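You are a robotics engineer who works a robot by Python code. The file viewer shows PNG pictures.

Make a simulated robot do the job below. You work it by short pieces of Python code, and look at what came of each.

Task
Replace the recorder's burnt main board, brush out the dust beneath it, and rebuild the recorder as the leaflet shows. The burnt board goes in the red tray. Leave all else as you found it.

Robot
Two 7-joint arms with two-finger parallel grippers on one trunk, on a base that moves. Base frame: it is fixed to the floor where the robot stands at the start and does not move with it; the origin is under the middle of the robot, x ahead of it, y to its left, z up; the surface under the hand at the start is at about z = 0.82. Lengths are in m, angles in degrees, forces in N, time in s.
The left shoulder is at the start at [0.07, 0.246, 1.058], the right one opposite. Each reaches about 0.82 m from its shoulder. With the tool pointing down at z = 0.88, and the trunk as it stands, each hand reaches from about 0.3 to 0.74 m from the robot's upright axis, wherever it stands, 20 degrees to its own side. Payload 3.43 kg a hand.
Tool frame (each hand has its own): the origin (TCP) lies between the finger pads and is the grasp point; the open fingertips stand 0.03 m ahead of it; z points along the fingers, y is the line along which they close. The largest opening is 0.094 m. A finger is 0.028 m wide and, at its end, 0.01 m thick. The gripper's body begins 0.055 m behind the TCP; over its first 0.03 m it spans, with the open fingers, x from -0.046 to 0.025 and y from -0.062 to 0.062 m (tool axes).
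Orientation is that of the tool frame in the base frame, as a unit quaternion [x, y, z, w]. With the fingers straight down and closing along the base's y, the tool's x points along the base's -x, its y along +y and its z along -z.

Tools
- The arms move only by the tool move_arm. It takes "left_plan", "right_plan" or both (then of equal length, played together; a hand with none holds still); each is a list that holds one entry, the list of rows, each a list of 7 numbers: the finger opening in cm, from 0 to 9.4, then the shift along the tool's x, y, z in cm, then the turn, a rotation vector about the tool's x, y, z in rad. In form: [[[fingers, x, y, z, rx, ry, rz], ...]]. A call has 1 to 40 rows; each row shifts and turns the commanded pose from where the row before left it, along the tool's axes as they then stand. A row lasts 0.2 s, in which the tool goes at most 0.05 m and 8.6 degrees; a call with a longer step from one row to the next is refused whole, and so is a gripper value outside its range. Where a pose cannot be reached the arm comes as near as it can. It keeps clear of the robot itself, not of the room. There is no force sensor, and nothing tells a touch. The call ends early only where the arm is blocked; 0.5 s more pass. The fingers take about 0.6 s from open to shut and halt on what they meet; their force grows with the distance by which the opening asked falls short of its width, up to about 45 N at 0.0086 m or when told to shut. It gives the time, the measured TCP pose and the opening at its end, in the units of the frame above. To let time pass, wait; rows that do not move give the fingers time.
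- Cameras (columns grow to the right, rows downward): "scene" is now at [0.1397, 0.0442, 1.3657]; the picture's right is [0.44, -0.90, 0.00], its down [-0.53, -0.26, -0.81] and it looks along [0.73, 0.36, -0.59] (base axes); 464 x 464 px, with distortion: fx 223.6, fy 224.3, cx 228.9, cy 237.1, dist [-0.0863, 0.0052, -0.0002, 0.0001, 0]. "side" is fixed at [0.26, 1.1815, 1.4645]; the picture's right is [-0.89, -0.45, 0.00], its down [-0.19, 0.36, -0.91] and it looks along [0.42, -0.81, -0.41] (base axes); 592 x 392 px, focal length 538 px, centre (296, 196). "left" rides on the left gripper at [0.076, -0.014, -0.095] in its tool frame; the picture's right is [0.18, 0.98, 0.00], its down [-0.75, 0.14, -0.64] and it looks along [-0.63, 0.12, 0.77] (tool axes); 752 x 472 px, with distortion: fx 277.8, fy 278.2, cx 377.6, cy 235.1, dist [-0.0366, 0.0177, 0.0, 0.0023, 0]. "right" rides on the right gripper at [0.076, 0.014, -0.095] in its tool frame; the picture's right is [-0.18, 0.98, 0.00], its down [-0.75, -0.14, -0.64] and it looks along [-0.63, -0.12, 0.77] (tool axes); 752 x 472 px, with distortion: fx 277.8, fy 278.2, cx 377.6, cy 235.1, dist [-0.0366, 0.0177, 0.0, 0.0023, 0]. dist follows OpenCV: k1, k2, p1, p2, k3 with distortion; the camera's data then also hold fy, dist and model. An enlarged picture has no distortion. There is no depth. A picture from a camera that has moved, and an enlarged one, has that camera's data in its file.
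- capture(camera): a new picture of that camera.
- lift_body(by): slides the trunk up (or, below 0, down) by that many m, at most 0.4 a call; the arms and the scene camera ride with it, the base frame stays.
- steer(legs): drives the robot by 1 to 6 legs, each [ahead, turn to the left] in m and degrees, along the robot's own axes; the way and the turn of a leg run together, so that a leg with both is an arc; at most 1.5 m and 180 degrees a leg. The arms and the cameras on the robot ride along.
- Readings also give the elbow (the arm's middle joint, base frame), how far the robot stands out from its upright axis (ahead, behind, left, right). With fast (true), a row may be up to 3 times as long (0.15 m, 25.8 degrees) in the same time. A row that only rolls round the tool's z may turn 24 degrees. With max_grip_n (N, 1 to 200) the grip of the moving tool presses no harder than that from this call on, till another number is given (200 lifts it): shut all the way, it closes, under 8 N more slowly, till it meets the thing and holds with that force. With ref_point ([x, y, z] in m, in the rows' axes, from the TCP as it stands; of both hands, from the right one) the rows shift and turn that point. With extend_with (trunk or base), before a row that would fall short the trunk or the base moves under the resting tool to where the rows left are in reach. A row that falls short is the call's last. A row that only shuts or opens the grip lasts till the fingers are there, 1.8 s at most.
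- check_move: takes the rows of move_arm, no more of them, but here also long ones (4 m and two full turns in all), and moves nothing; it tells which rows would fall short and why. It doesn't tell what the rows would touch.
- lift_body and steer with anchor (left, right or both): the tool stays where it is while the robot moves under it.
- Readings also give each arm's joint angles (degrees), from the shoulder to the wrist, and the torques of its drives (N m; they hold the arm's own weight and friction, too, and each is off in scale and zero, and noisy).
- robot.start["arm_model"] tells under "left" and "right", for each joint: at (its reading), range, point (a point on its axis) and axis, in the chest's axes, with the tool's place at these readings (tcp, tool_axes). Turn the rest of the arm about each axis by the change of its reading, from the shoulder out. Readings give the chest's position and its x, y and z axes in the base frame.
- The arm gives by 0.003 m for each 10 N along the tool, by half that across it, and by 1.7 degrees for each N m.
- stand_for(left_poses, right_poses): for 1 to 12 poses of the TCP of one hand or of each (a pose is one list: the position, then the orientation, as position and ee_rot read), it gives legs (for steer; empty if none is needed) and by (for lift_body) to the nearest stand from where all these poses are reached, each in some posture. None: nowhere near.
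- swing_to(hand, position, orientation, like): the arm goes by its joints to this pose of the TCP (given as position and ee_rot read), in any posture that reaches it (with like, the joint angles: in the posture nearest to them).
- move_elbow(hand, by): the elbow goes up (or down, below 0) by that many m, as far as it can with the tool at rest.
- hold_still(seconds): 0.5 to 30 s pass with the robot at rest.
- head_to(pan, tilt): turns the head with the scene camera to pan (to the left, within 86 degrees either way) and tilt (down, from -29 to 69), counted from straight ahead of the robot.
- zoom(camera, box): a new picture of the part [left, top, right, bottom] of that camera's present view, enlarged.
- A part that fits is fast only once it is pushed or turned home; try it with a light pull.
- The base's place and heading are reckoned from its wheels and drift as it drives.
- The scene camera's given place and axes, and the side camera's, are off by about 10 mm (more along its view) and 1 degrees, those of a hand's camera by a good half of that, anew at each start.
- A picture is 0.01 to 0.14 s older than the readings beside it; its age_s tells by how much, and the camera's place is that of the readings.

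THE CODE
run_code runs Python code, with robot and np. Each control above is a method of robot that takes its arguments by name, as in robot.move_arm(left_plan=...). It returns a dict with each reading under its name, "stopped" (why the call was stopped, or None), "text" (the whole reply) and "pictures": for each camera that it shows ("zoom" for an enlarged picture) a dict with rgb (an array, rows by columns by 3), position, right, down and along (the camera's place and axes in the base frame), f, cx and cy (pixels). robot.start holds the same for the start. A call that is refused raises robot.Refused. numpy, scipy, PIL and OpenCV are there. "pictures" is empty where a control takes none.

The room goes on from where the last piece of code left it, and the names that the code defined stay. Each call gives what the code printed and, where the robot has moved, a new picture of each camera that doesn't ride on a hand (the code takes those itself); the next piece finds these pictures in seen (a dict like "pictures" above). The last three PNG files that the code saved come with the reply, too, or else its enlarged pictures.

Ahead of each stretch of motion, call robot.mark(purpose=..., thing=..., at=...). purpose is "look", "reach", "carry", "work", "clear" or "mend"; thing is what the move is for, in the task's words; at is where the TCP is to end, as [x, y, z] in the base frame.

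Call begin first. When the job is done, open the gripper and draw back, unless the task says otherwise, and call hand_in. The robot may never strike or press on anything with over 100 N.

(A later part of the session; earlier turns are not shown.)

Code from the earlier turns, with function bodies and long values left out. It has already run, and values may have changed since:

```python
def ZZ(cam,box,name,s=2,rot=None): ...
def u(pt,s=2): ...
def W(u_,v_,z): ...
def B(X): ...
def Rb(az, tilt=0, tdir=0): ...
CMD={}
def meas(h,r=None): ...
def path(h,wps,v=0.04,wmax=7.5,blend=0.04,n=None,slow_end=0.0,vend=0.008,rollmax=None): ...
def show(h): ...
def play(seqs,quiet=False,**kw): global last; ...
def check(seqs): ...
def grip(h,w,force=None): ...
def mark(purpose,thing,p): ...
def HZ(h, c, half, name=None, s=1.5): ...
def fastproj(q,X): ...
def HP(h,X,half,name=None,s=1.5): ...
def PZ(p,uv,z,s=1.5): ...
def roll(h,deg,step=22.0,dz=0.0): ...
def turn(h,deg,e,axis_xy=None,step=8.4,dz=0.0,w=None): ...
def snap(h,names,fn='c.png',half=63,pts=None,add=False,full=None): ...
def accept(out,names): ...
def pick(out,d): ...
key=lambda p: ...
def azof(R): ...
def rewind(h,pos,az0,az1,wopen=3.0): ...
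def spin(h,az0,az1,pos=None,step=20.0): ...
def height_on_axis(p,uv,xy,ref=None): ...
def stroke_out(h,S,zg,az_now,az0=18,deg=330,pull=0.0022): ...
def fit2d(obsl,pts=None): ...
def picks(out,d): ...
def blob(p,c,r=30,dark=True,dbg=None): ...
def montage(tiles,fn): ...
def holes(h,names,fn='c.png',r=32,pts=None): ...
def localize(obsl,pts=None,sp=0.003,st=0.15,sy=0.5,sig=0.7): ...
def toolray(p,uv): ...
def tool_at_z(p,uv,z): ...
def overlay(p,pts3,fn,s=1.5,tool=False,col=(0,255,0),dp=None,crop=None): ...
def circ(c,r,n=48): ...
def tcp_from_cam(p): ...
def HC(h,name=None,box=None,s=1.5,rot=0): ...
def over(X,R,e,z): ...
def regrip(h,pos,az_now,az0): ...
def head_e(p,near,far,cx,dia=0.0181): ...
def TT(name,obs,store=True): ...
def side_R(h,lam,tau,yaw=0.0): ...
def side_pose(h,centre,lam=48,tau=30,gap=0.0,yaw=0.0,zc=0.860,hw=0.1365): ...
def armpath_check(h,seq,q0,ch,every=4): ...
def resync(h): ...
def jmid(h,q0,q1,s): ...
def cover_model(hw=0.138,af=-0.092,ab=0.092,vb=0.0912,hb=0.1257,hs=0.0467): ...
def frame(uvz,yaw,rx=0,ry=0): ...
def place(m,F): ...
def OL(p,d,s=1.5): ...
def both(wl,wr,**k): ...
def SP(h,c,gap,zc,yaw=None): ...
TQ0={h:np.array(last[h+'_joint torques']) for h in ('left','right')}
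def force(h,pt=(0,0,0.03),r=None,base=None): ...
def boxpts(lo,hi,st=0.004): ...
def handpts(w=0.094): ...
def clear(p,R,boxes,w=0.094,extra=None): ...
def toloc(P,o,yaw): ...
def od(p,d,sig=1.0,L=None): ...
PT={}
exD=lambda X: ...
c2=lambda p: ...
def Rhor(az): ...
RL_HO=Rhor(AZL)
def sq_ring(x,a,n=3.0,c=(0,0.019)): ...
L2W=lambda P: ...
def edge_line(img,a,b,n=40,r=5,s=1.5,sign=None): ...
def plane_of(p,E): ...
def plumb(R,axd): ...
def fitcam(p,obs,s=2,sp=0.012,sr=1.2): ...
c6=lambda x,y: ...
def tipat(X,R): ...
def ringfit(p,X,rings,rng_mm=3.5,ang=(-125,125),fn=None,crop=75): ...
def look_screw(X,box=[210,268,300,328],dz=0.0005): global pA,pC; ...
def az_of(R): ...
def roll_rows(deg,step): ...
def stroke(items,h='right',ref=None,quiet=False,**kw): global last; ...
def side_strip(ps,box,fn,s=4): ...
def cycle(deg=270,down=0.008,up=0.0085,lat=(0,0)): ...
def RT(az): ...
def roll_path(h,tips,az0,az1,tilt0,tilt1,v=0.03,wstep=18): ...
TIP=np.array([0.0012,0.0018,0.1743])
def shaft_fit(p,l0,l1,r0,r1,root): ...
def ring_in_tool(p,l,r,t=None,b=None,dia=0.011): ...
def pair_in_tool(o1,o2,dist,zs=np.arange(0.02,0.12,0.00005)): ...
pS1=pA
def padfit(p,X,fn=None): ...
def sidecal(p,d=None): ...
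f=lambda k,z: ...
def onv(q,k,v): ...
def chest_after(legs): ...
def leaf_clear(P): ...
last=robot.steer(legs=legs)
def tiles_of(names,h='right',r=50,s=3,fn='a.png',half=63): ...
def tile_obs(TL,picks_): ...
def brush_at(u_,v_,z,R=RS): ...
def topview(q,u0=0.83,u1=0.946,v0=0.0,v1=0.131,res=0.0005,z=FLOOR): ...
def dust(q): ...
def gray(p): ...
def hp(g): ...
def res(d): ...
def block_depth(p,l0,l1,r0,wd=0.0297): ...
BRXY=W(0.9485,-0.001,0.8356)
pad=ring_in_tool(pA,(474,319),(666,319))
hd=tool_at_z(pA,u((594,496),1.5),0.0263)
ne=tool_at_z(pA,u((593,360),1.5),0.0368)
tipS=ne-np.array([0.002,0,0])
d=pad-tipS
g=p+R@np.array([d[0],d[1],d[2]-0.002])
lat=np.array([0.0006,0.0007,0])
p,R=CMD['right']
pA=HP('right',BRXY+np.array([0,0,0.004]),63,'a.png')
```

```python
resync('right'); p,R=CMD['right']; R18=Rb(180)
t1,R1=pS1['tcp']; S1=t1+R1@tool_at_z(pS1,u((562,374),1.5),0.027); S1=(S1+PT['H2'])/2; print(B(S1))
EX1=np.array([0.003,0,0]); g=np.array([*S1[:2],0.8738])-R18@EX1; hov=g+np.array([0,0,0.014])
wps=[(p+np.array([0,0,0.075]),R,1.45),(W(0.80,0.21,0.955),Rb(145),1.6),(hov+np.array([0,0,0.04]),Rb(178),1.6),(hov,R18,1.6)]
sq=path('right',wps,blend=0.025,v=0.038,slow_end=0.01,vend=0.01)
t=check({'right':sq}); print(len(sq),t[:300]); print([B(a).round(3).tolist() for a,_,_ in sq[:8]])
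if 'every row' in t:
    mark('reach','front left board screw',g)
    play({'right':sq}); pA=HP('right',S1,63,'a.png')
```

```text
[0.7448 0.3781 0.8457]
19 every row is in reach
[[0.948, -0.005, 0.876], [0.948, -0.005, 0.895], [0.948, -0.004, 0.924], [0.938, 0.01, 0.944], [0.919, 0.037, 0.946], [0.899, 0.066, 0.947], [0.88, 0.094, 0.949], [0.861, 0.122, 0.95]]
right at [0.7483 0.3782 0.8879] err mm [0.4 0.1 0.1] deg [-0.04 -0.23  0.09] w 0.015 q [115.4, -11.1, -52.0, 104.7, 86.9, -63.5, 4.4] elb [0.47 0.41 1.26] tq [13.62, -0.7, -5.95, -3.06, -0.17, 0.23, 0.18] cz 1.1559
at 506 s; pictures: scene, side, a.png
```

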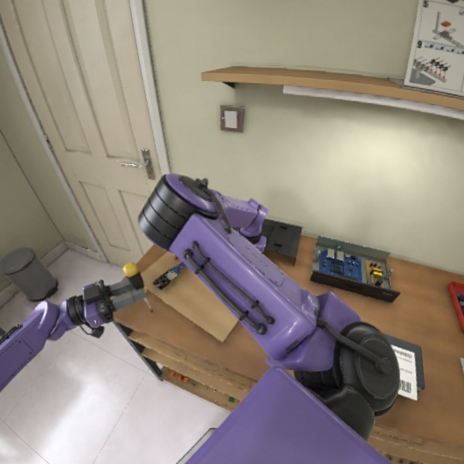

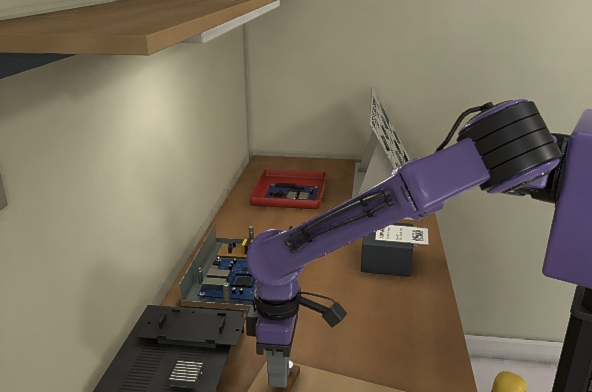

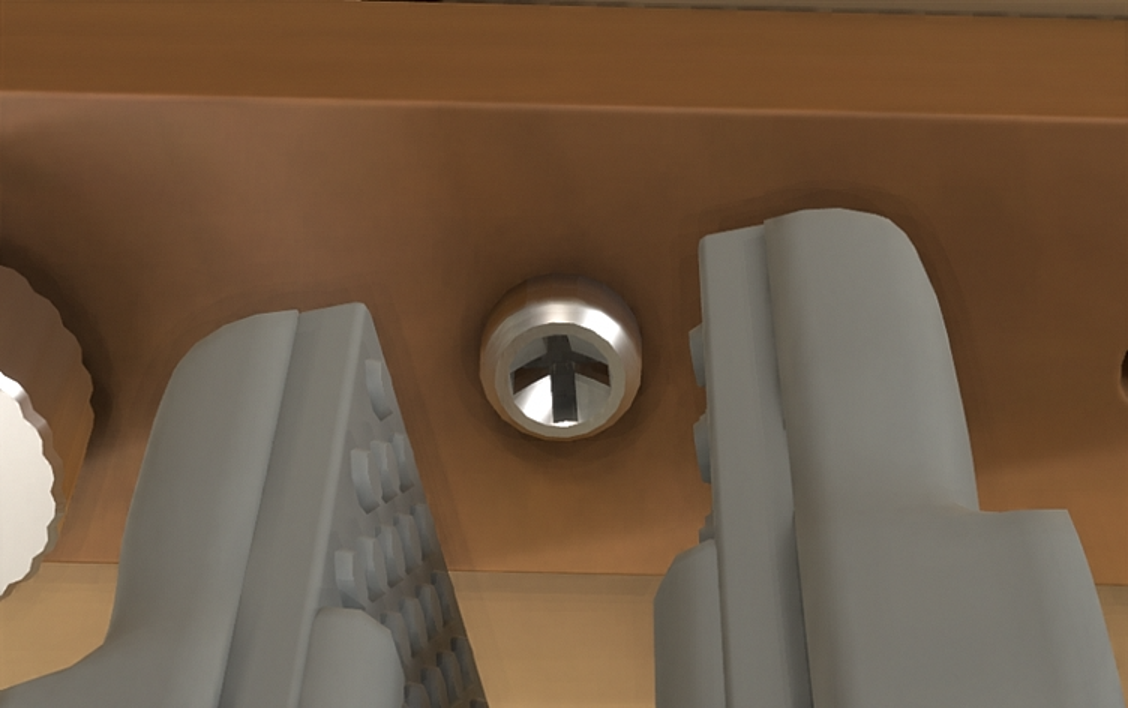

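```python
zb_=block_depth(pA,(100,94),(1000,118),(560,573)); hd=tool_at_z(pA,u((561,380),1.5),zb_-0.004); print(zb_,hd.round(4),ring_in_tool(pA,(495,380),(627,380),dia=0.0072).round(4),B(pA['tcp'][0]))
zb_=np.clip(zb_,0.0435,0.0455)
TQ0['right']=np.array(last['right_joint torques'])
p,R=CMD['right']; g=p+R@np.array([hd[0]-0.003,hd[1],zb_-0.0301])
play({'right':path('right',[(g-R[:,2]*0.005,R,1.5),(g,R,1.5)],v=0.008,blend=0.003,slow_end=0.004,vend=0.003)})
print(force('right')); pA=HP('right',S1,63,'a.png')
```

```text
0.04419999999999985 [ 0.002  -0.0014  0.0402] [ 0.0032 -0.0011  0.0381] [0.748  0.379  0.8862]
right at [0.7475 0.3777 0.8731] err mm [-1.3  1.  -0.6] deg [-0.04 -0.23  0.09] w 0.015 q [114.0, -10.0, -51.0, 103.9, 87.4, -61.8, 3.3] elb [0.47 0.41 1.26] tq [13.67, -0.71, -5.64, -2.42, -0.17, 0.18, 0.13] cz 1.1559
[-0.4 -0.2 -0.6]
at 507 s; pictures: scene, side, a.png
```

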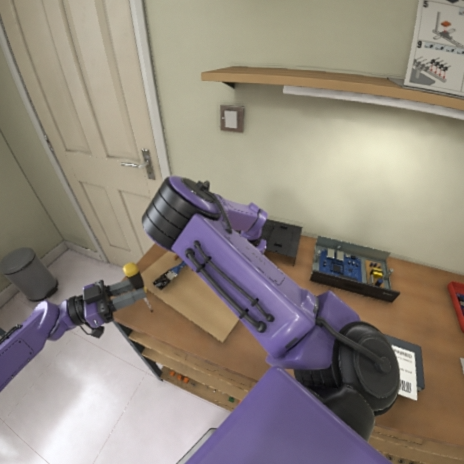

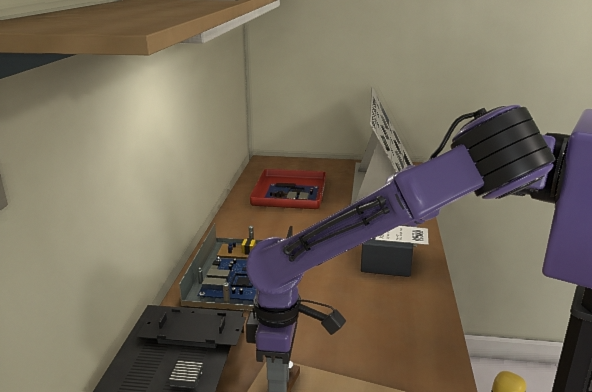

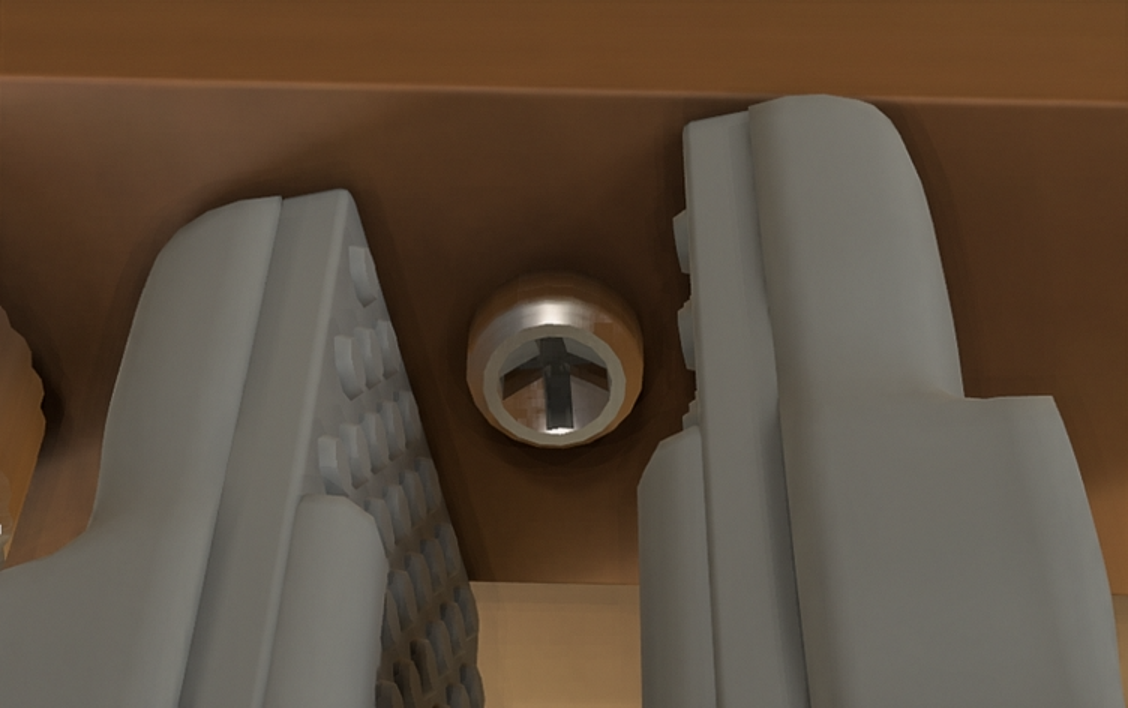

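```python
zb_=block_depth(pA,(100,78),(1000,101),(555,582)); hd=tool_at_z(pA,u((555,385),1.5),zb_-0.004); print(zb_,hd.round(4))
p,R=CMD['right']; g=p+R@np.array([0,hd[1],np.clip(zb_-0.030,0,0.001)])
play({'right':[(g,R,1.5),(g,R,0.0)]},max_grip_n=20)
pG=HP('right',S1,63,'b.png')
if 0.007<last['right_width']<0.009:
    FLXY=W(0.8273,0.1318,0.8356); E1=np.array([hd[0],0,0.0365])
    resync('right'); p,R=CMD['right']; hov=FLXY+np.array([0,0,0.009])-R18@E1
    wps=[(p+np.array([0,0,0.06]),R18,0),(np.array([hov[0],hov[1],0.94]),R18,0),(hov,R18,0)]
    sq=[(p+np.array([0,0,0.002]),R,0)]+path('right',wps,blend=0.022,v=0.035,slow_end=0.012,vend=0.01)
    t=check({'right':sq}); print(len(sq),t[:200]); print([B(a).round(3).tolist() for a,_,_ in sq[-8:]])
    if 'every row' in t:
        mark('carry','front left board screw',hov-np.array([0,0,0.013]))
        play({'right':sq}); pA=HP('right',FLXY+np.array([0,0,0.004]),63,'a.png')
```

```text
0.030499999999999937 [ 0.0027 -0.0004  0.0265]
right at [0.7473 0.3757 0.872 ] err mm [-1.5 -0.7 -1.2] deg [-0.04 -0.23  0.09] w 0.0077 q [114.0, -9.9, -50.9, 104.0, 87.5, -61.7, 3.0] elb [0.48 0.41 1.26] tq [14.01, -1.77, -4.77, -1.61, -0.25, 0.06, 0.17] cz 1.1559
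15 every row is in reach
[[0.792, 0.245, 0.937], [0.803, 0.212, 0.938], [0.814, 0.179, 0.939], [0.825, 0.147, 0.939], [0.83, 0.132, 0.922], [0.83, 0.132, 0.9], [0.83, 0.132, 0.888], [0.83, 0.132, 0.881]]
right at [0.8323 0.1303 0.8816] err mm [ 2.3 -1.5  0.5] deg [ 0.11 -0.02 -0.15] w 0.0077 q [115.6, 23.7, -66.5, 99.3, 85.6, -64.2, -28.0] elb [0.61 0.31 1.25] tq [8.63, -5.93, -5.99, -2.77, -0.09, 0.1, 0.13] cz 1.1569
at 512 s; pictures: scene, side, b.png, a.png
```

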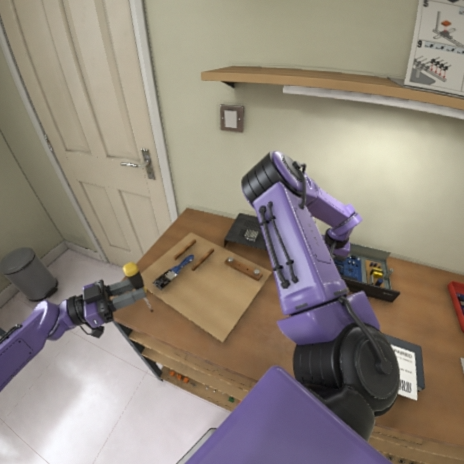

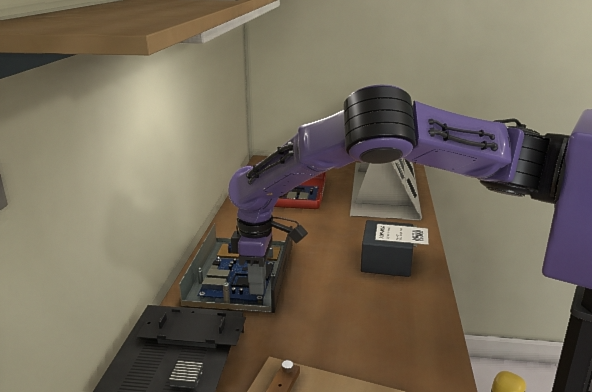

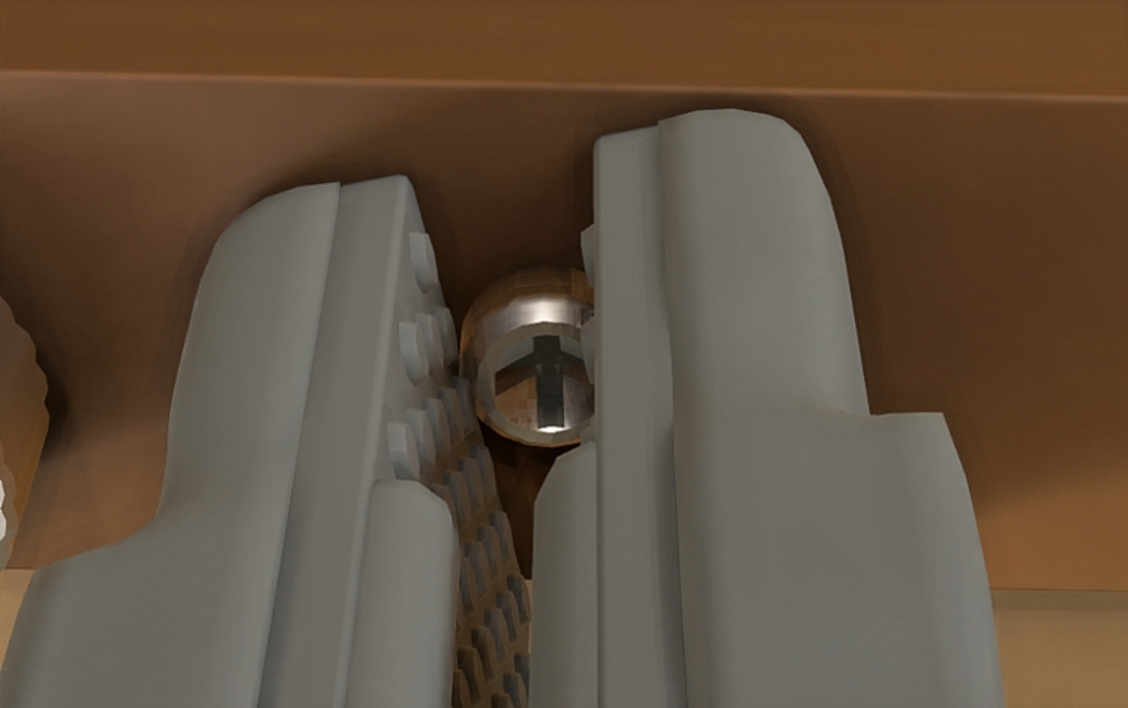

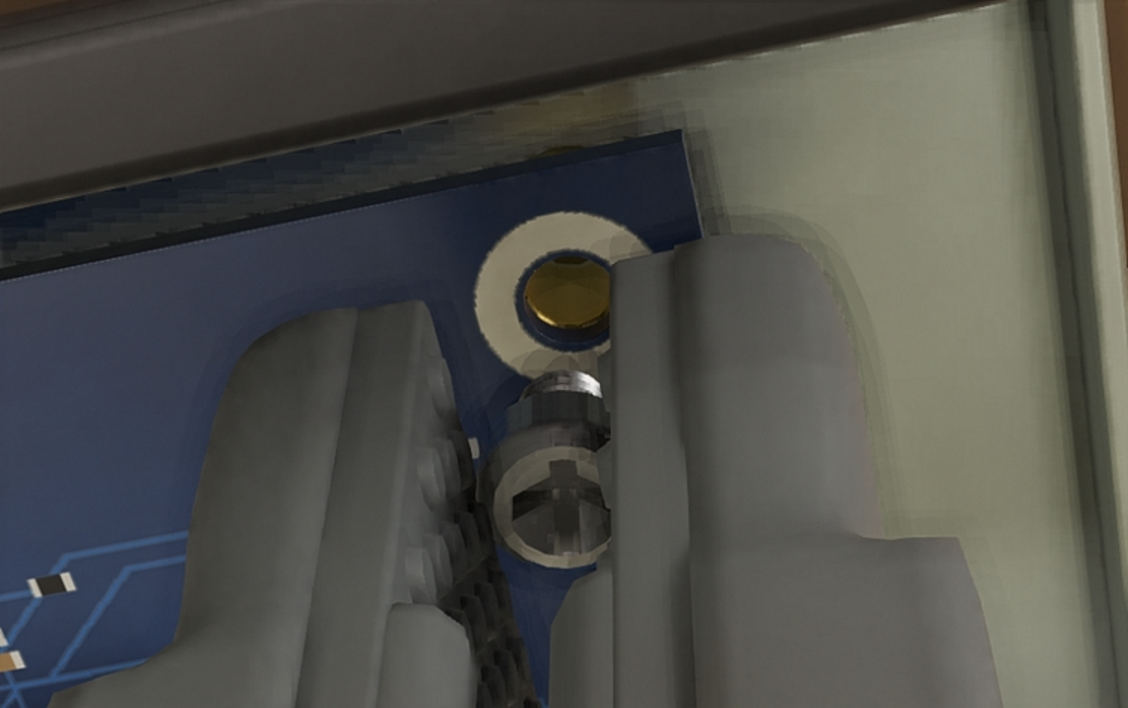

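```python
pad=ring_in_tool(pA,(475,300),(667,300)); hd=tool_at_z(pA,u((565,507),1.5),0.0263); ne=tool_at_z(pA,u((565,370),1.5),0.0368)
print('pad',pad.round(4),'head',hd.round(4),'shank near edge',ne.round(4),B(pA['tcp'][0]))
tipS=ne-np.array([0.002,0,0]); d=pad-tipS; print(d)
p,R=CMD['right']; g=p+R@np.array([d[0],d[1],d[2]-0.0022])
play({'right':path('right',[(p+R@np.array([d[0],d[1],0.002]),R,0),(g,R,0)],v=0.004,blend=0.001)})
pA=HP('right',FLXY+np.array([0,0,0.004]),63,'a.png'); TQ0['right']=np.array(last['right_joint torques'])
```

```text
pad [0.0036 0.0003 0.0472] head [ 0.0029 -0.      0.0263] shank near edge [0.0049 0.0003 0.0368] [0.8314 0.1316 0.8794]
[ 0.0007 -0.      0.0104]
right at [0.8301 0.1298 0.873 ] err mm [ 0.8 -2.   0.1] deg [ 0.11 -0.02 -0.15] w 0.0077 q [114.9, 24.4, -65.4, 98.8, 85.8, -63.3, -28.4] elb [0.62 0.31 1.25] tq [8.46, -4.03, -5.94, -3.13, -0.21, 0.3, 0.1] cz 1.157
at 513 s; pictures: scene, side, a.png
```

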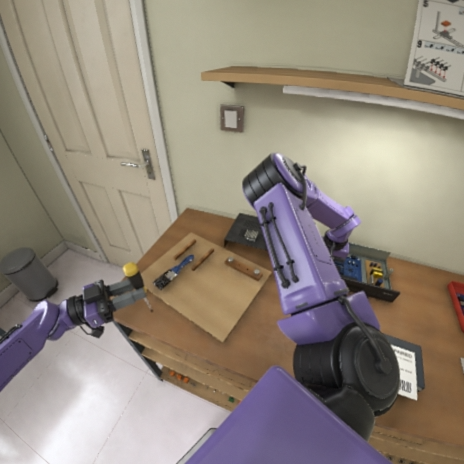

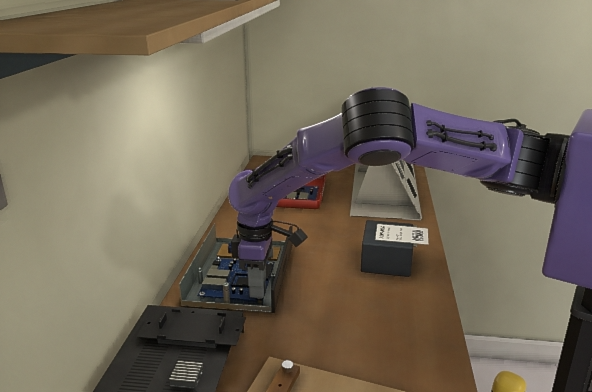

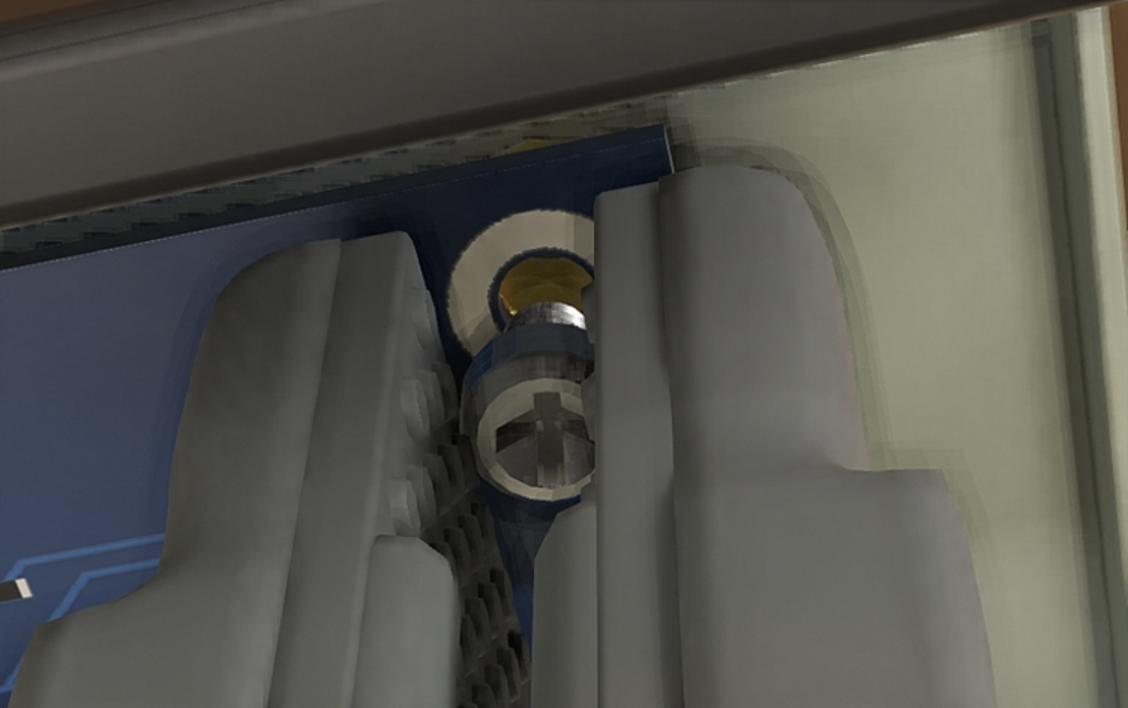

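```python
pad=ring_in_tool(pA,(447,300),(648,300)); print(pad.round(4))
p,R=CMD['right']; lat=np.array([0.0008,0.0,0]); dz=float(np.clip(pad[2]-0.0337,0.004,0.0058))
play({'right':[(p+R@(lat+[0,0,z]),R,0) for z in (0.0005,0.002,0.0035,dz)]})
print(force('right')); pG=HP('right',FLXY+np.array([0,0,0.004]),63,'a.png')
```

```text
[ 0.0037 -0.0001  0.0393]
right at [0.83   0.1313 0.8676] err mm [ 1.5 -0.5  0.3] deg [ 0.11 -0.02 -0.15] w 0.0077 q [114.5, 24.7, -64.7, 98.7, 85.9, -62.6, -28.7] elb [0.62 0.31 1.25] tq [9.41, -5.34, -5.96, -2.82, -0.08, 0.39, 0.14] cz 1.157
[0.4 0.6 1.1]
at 514 s; pictures: scene, side, a.png
```

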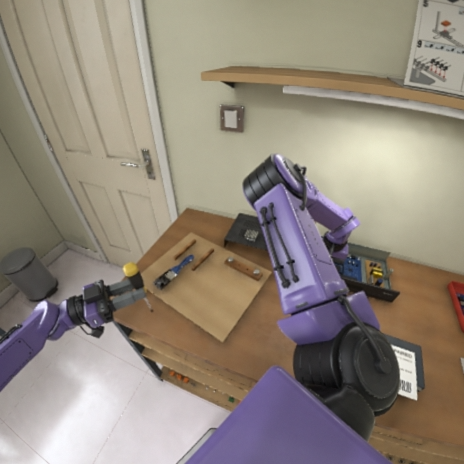

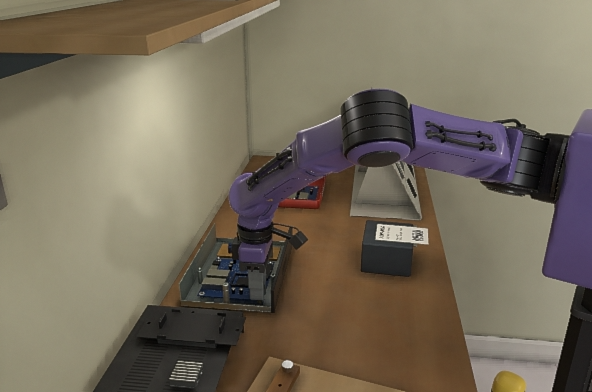

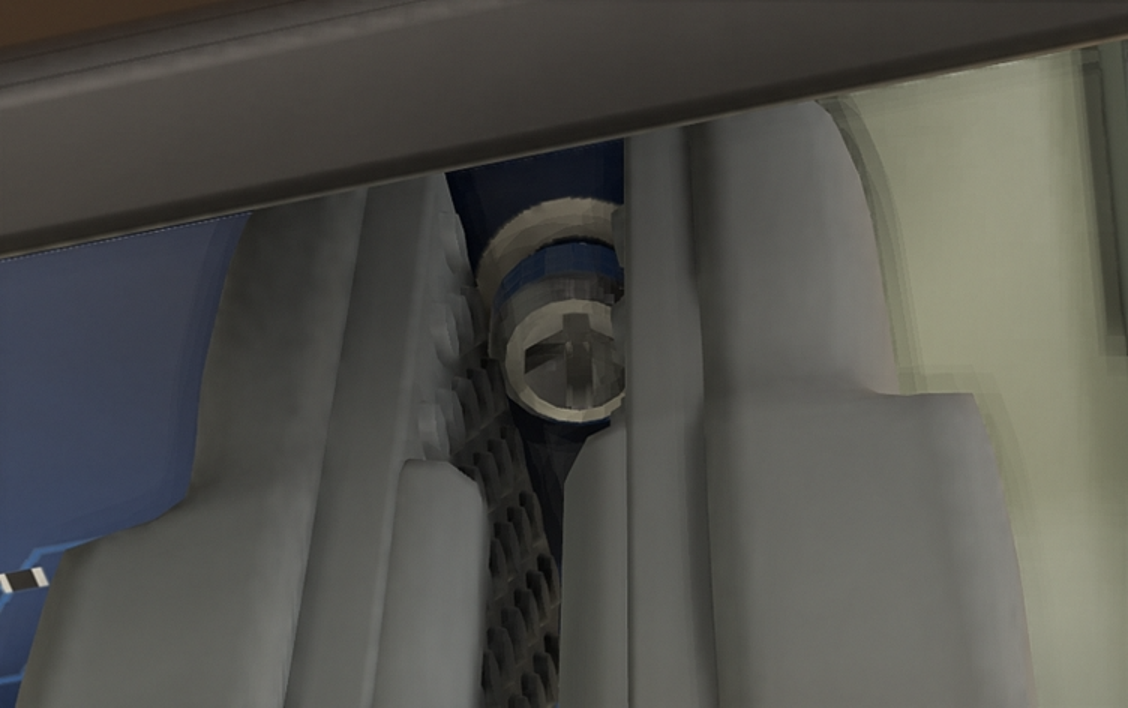

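```python
p,R=CMD['right']; mark('clear','front left board screw',p+np.array([0,0,0.07]))
grip('right',1.6); pA=HP('right',FLXY+np.array([0,0,0.004]),63,'a.png')
resync('right'); p,R=CMD['right']
pL6=HZ('left',(565,230),160,'b.png'); A0,d,fr=shaft_fit(pL6,(621,10),(559,340),(680,10),(608,340),(579,378))
tL,RLm=pL6['tcp']; tm,Rm=meas('left'); tL=(tL+tm)/2; HOn=tL+RLm@A0; print(B(HOn),B(RLm@d))
G_R=HOn+np.array([0,0,0.057]); pre=G_R+np.array([0,0,0.085])
wps=[(p+np.array([0,0,0.075]),R,1.6),(W(0.76,0.38,1.04),Rb(200),4.0),(W(0.60,0.55,1.135),Rb(222),5.2),(pre,Rb(230),5.2),(G_R,Rb(230),5.2)]
sq=path('right',wps,blend=0.03,v=0.038,slow_end=0.02,vend=0.015)
t=check({'right':sq}); print(len(sq),t[:400]); print([B(a).round(3).tolist() for a,_,_ in sq[-10:]])
```

```text
right at [0.8316 0.1319 0.8672] err mm [ 3.1  0.1 -0.1] deg [ 0.11 -0.02 -0.15] w 0.0159 q [114.4, 24.7, -64.7, 98.8, 85.9, -62.5, -28.8] elb [0.62 0.31 1.25] tq [9.88, -5.1, -5.57, -2.54, -0.18, 0.21, 0.12] cz 1.157
fit 0.03 0.03 axis at x=0 [ 0.     -0.0002  0.0216] dir [ 0.9994 -0.0028  0.034 ] handle front 0.0196
[0.4755 0.5794 0.9904] [-0.0003 -0.0021 -1.    ]
25 every row is in reach
[[0.635, 0.513, 1.114], [0.611, 0.538, 1.128], [0.58, 0.554, 1.134], [0.544, 0.563, 1.134], [0.507, 0.572, 1.133], [0.481, 0.578, 1.122], [0.475, 0.579, 1.093], [0.475, 0.579, 1.07], [0.475, 0.579, 1.055], [0.475, 0.579, 1.047]]
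at 515 s; pictures: scene, side, a.png, b.png
```

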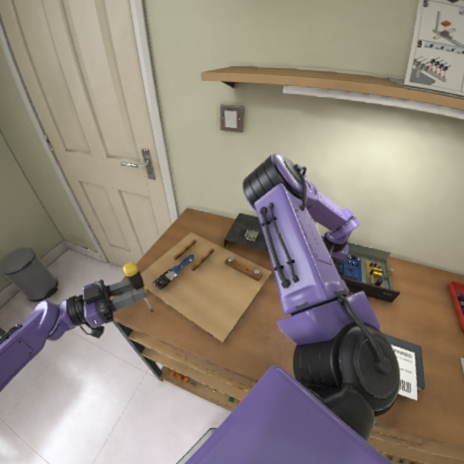

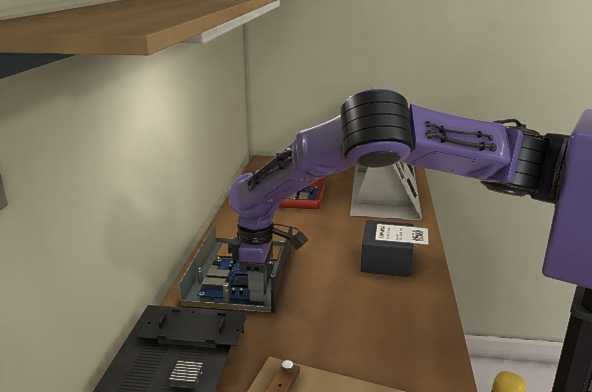

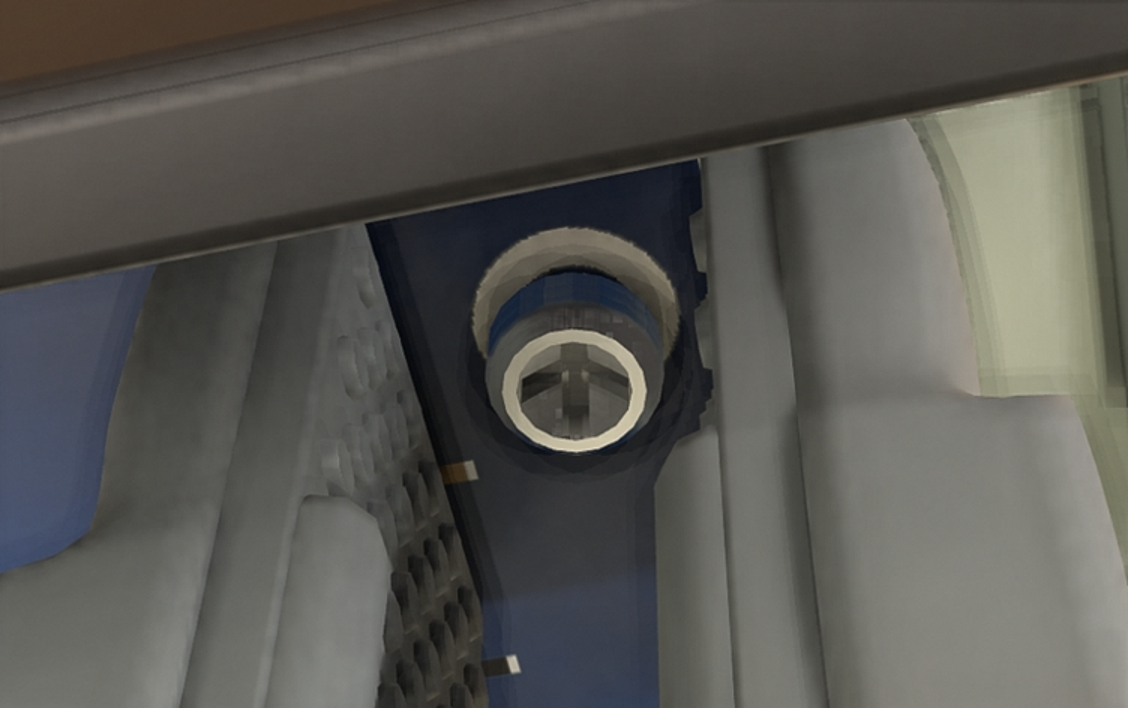

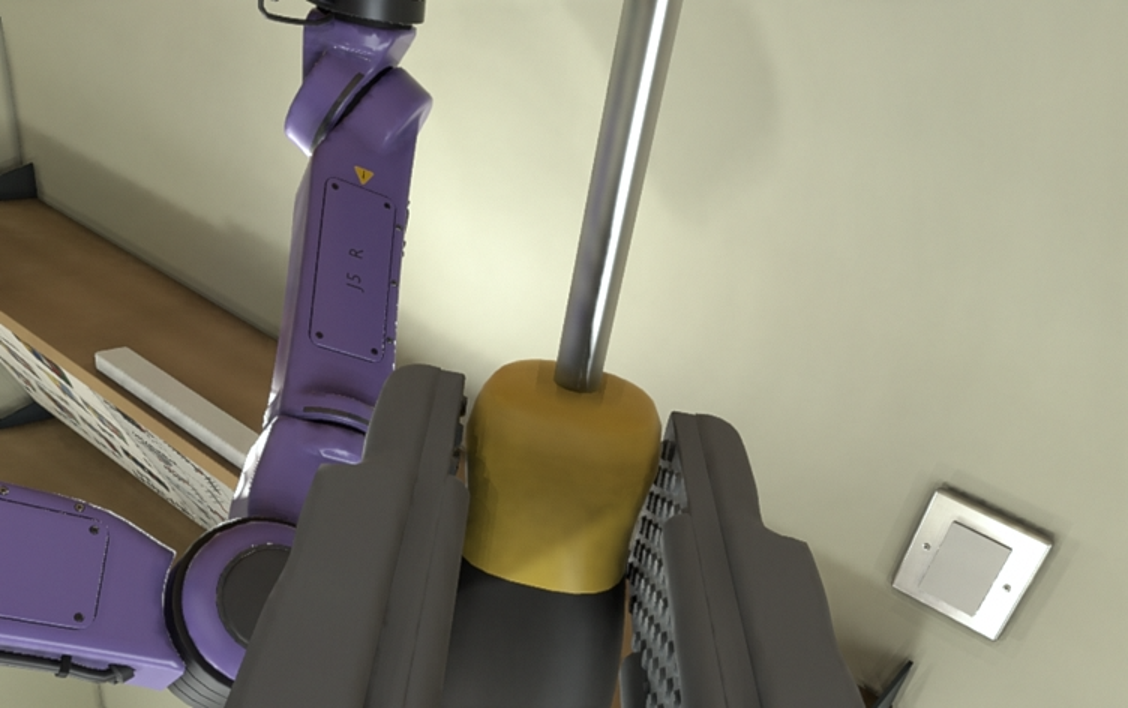

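```python
import inspect
mark('reach','screwdriver',G_R); play({'right':sq})
p=HZ('right',(565,260),170,'a.png')
tl,Rl=HC('left')['tcp']; t_,R_=p['tcp']
A0=np.array([0,-0.0002,0.0216]); dA=np.array([0.9994,-0.003,0.034])
ax=tl+Rl@A0; d_=Rl@dA
print('axis in right tool',(R_.T@(ax-t_)).round(4),(R_.T@d_).round(3))
print(last['text'][:900])
```

```text
right at [0.474  0.5796 1.0479] err mm [-1.4  0.2  0.5] deg [ 0.14 -0.08 -0.09] w 0.0517 q [157.9, -10.4, 8.5, 102.4, 24.9, -63.5, 40.1] elb [0.39 0.3  1.41] tq [12.25, 3.67, -0.14, -5.98, -0.26, 0.19, 0.12] cz 1.1578
axis in right tool [-0.     -0.0009  0.0591] [ 0.006 -0.     1.   ]
t: 520.6
left_position: [0.2244, 0.716, 0.9914]
left_ee_rot: [0.126, 0.707, -0.121, 0.686]
left_width: 0.0272
left_joint angles: [77.3, 17.5, 81.4, 71.9, 18.5, -59.1, -92.9]
left_joint torques: [16.0, -1.16, 8.46, 1.01, 1.02, -0.15, 0.01]
left_elbow: [-0.2189, 0.5985, 1.0911]
right_position: [0.2435, 0.7081, 1.0479]
right_ee_rot: [-0.575, 0.818, 0.001, 0.001]
right_width: 0.0517
right_joint angles: [157.9, -10.4, 8.5, 102.4, 24.9, -63.5, 40.1]
right_joint torques: [12.25, 3.67, -0.14, -5.98, -0.26, 0.19, 0.12]
right_elbow: [0.2628, 0.4189, 1.4088]
right joints allow a turn about the tool's z of: [30.0, -320.0]
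trunk travel left (down, up): [-0.737, 0.103]
robot x, y, heading: [0.0576, 0.2317, 85.8]
stands out: [0.605, 0.272, 0.377, 0.31]
chest position: [0.0601, 0.2308, 1.1578]
chest axes: [[0.0728, 0.9973, -0.0004], [-0.9973, 0.0728, 0.0], [0.0, 0.0004, 1.0]]
head pan, tilt: [-45.1, 42.
at 521 s; pictures: scene, side, a.png
```

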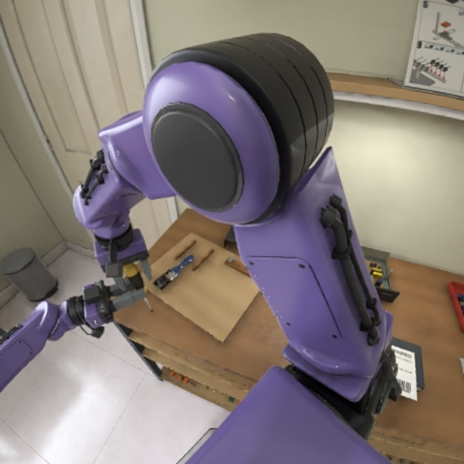

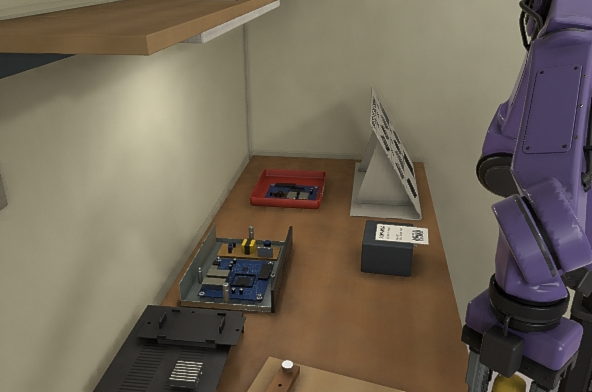

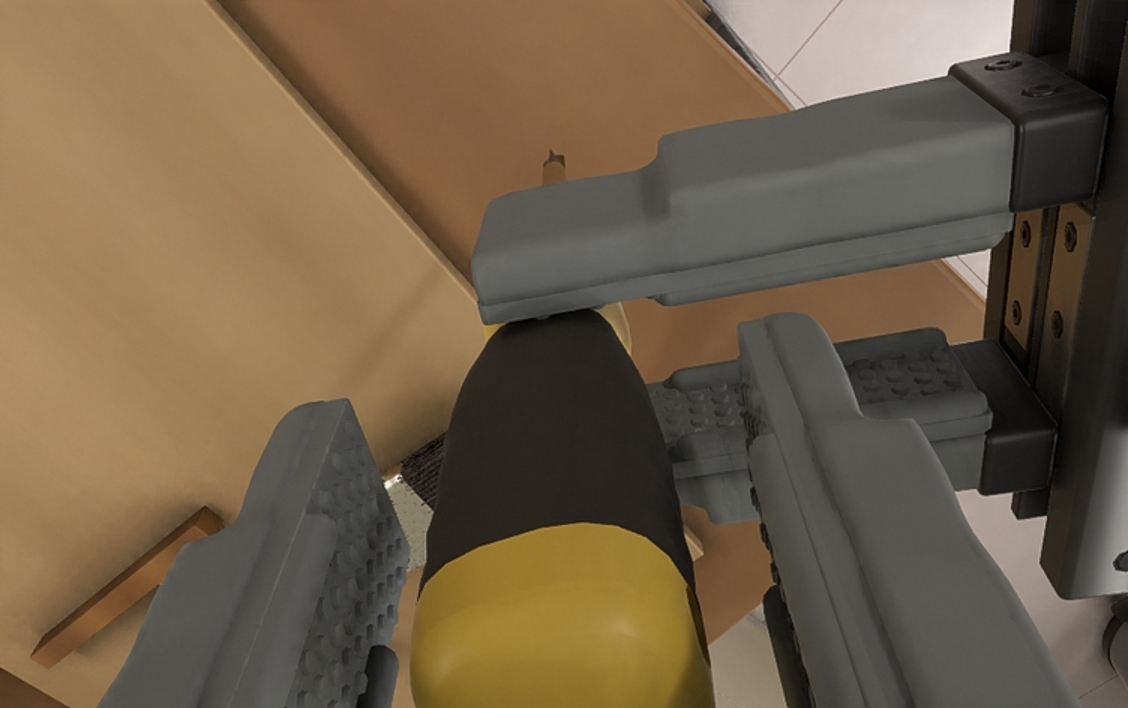

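```python
mark('reach','screwdriver',G_R); grip('right',0.0,60)
print(last['right_width'])
if last['right_width']>0.027:
    mark('clear','screwdriver',CMD['left'][0]); grip('left',5.0)
p=HZ('right',(565,260),170,'a.png')
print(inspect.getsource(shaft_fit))
print(B(CMD['left'][0]),CMD['left'][1].round(3), RL_HO.round(3))
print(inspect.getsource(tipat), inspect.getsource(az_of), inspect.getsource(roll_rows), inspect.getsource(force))
```

```text
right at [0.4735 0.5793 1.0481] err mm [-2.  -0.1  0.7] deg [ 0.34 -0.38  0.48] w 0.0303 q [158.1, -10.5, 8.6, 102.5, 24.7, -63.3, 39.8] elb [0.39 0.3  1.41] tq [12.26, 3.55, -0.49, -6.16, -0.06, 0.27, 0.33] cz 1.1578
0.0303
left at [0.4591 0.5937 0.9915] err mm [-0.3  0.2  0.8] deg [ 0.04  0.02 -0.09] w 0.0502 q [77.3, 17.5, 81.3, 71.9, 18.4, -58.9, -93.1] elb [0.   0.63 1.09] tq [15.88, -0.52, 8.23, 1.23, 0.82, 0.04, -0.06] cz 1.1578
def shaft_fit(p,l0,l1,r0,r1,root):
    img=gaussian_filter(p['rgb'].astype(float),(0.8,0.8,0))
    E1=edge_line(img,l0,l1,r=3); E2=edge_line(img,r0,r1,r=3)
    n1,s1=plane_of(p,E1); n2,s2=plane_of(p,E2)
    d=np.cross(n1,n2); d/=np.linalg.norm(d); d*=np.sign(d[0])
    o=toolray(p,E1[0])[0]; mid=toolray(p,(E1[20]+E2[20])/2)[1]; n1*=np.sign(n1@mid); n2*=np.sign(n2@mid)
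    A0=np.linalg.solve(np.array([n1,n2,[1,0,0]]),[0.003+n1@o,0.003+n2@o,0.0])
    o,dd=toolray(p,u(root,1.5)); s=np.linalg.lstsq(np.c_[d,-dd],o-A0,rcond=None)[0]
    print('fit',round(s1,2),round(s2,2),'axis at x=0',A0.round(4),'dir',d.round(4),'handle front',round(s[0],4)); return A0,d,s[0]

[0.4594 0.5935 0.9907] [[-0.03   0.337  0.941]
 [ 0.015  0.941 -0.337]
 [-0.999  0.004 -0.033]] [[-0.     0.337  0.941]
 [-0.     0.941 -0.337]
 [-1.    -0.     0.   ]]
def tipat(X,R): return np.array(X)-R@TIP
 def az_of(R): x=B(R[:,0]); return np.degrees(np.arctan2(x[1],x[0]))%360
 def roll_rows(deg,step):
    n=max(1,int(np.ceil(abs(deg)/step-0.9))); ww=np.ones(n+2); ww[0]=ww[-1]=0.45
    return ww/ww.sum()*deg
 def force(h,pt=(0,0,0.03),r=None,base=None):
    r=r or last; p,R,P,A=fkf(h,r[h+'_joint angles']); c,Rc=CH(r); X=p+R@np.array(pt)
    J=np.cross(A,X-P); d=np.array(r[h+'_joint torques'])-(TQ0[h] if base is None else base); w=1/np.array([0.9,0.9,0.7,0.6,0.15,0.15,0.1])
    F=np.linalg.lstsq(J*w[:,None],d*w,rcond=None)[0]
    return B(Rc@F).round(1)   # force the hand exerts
at 522 s; pictures: scene, side, a.png
```

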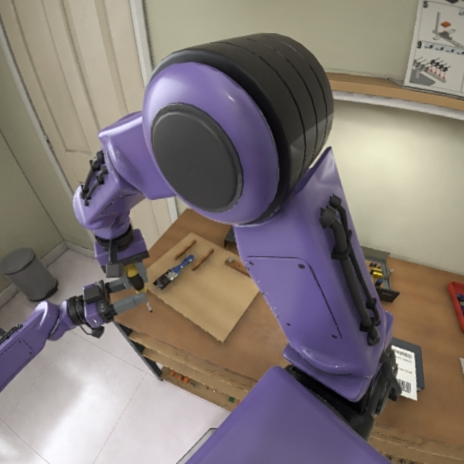

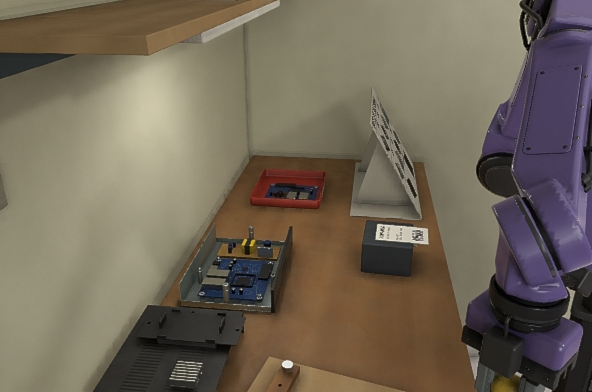

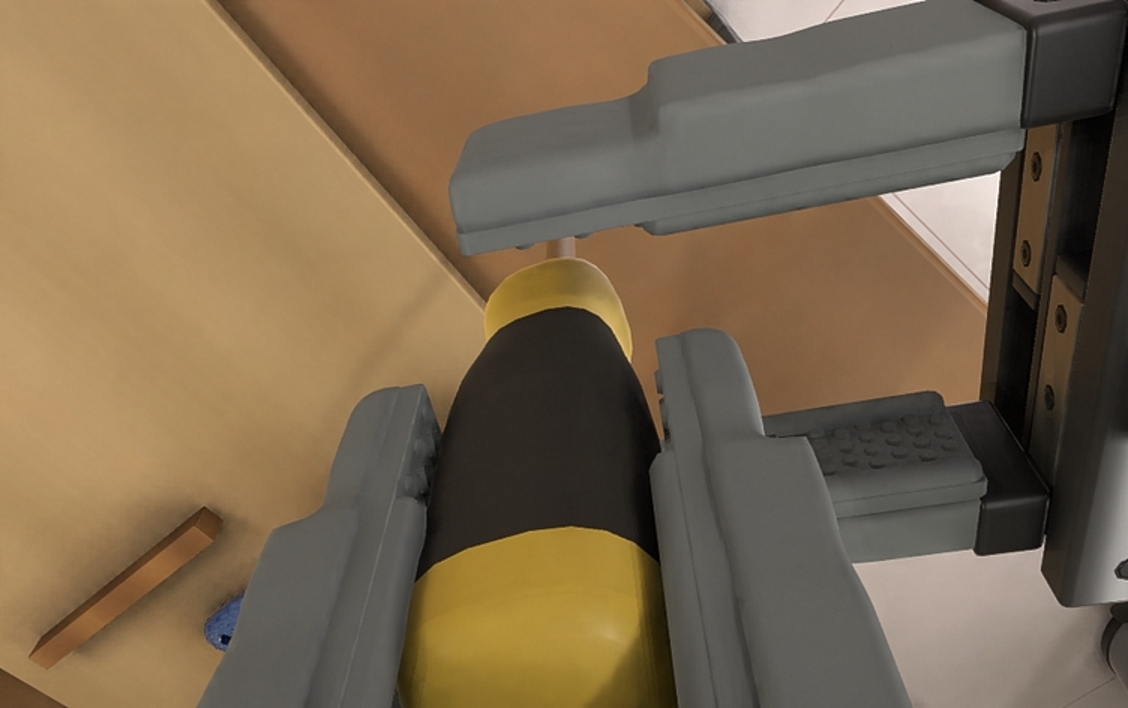

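```python
resync('right')
p0,R0=CMD['right']; dout=RL_HO[:,2]
XFL=W(0.8273,0.1318,0.842)
Rz=Rb(335)
wps=[(p0+dout*0.05+np.array([0,0,0.002]),Rb(230),0.0),(W(0.72,0.40,1.07),Rb(275),0.0),(W(0.822,0.18,1.085),Rb(325),0.0),(XFL+np.array([0,0,0.045])-Rz@TIP,Rz,0.0),(XFL+np.array([0,0,0.014])-Rz@TIP,Rz,0.0)]
sq=path('right',wps,v=0.04,blend=0.05,slow_end=0.015)
print(len(sq)); 
for s_ in sq: print(B(s_[0]+s_[1]@TIP).round(3),round(az_of(s_[1])))
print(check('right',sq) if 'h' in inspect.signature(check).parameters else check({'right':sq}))
```

```text
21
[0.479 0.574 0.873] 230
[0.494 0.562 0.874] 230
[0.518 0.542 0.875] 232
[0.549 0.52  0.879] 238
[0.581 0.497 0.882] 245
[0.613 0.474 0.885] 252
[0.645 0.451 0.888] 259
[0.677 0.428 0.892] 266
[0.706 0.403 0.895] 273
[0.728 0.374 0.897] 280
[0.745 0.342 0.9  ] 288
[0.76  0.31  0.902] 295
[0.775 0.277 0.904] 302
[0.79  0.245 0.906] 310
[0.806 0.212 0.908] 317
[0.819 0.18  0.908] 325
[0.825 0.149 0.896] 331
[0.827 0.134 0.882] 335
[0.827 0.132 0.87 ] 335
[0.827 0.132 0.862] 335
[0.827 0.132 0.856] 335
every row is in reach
at 522 s; pictures: scene, side
```

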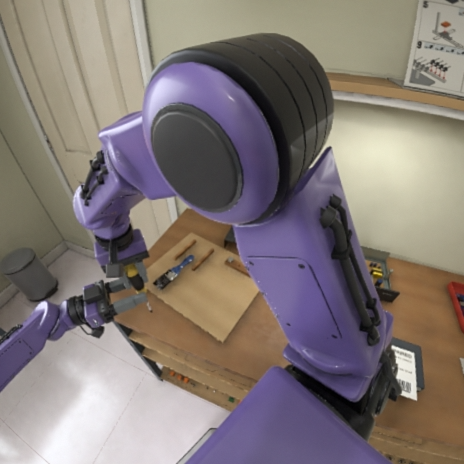

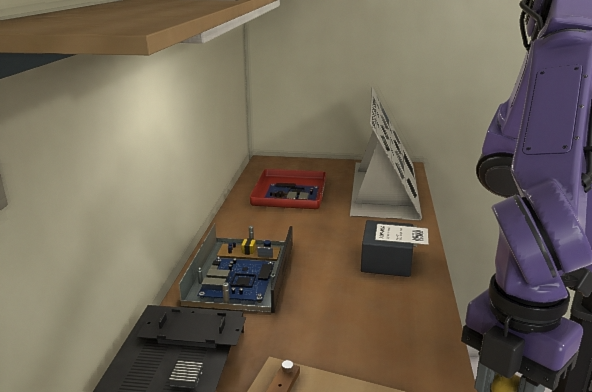

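```python
mark('reach','front-left board screw',sq[-1][0]); play({'right':sq})
TQ0['right']=np.array(last['right_joint torques'])
e=look_screw(XFL)
```

```text
right at [0.8268 0.1324 1.0304] err mm [-0.2 -1.6  0.1] deg [ 0.11 -0.04 -0.  ] w 0.0302 q [163.0, 22.0, -68.4, 101.5, 26.9, -61.4, -149.0] elb [0.55 0.18 1.4 ] tq [4.93, -11.63, -0.68, -6.73, -0.12, 0.2, 0.1] cz 1.156
screw [0.826  0.1329 0.842 ] 30 tip-screw mm [-1.08 -1.47 14.29]
at 527 s; pictures: scene, side, b.png, a.png
```

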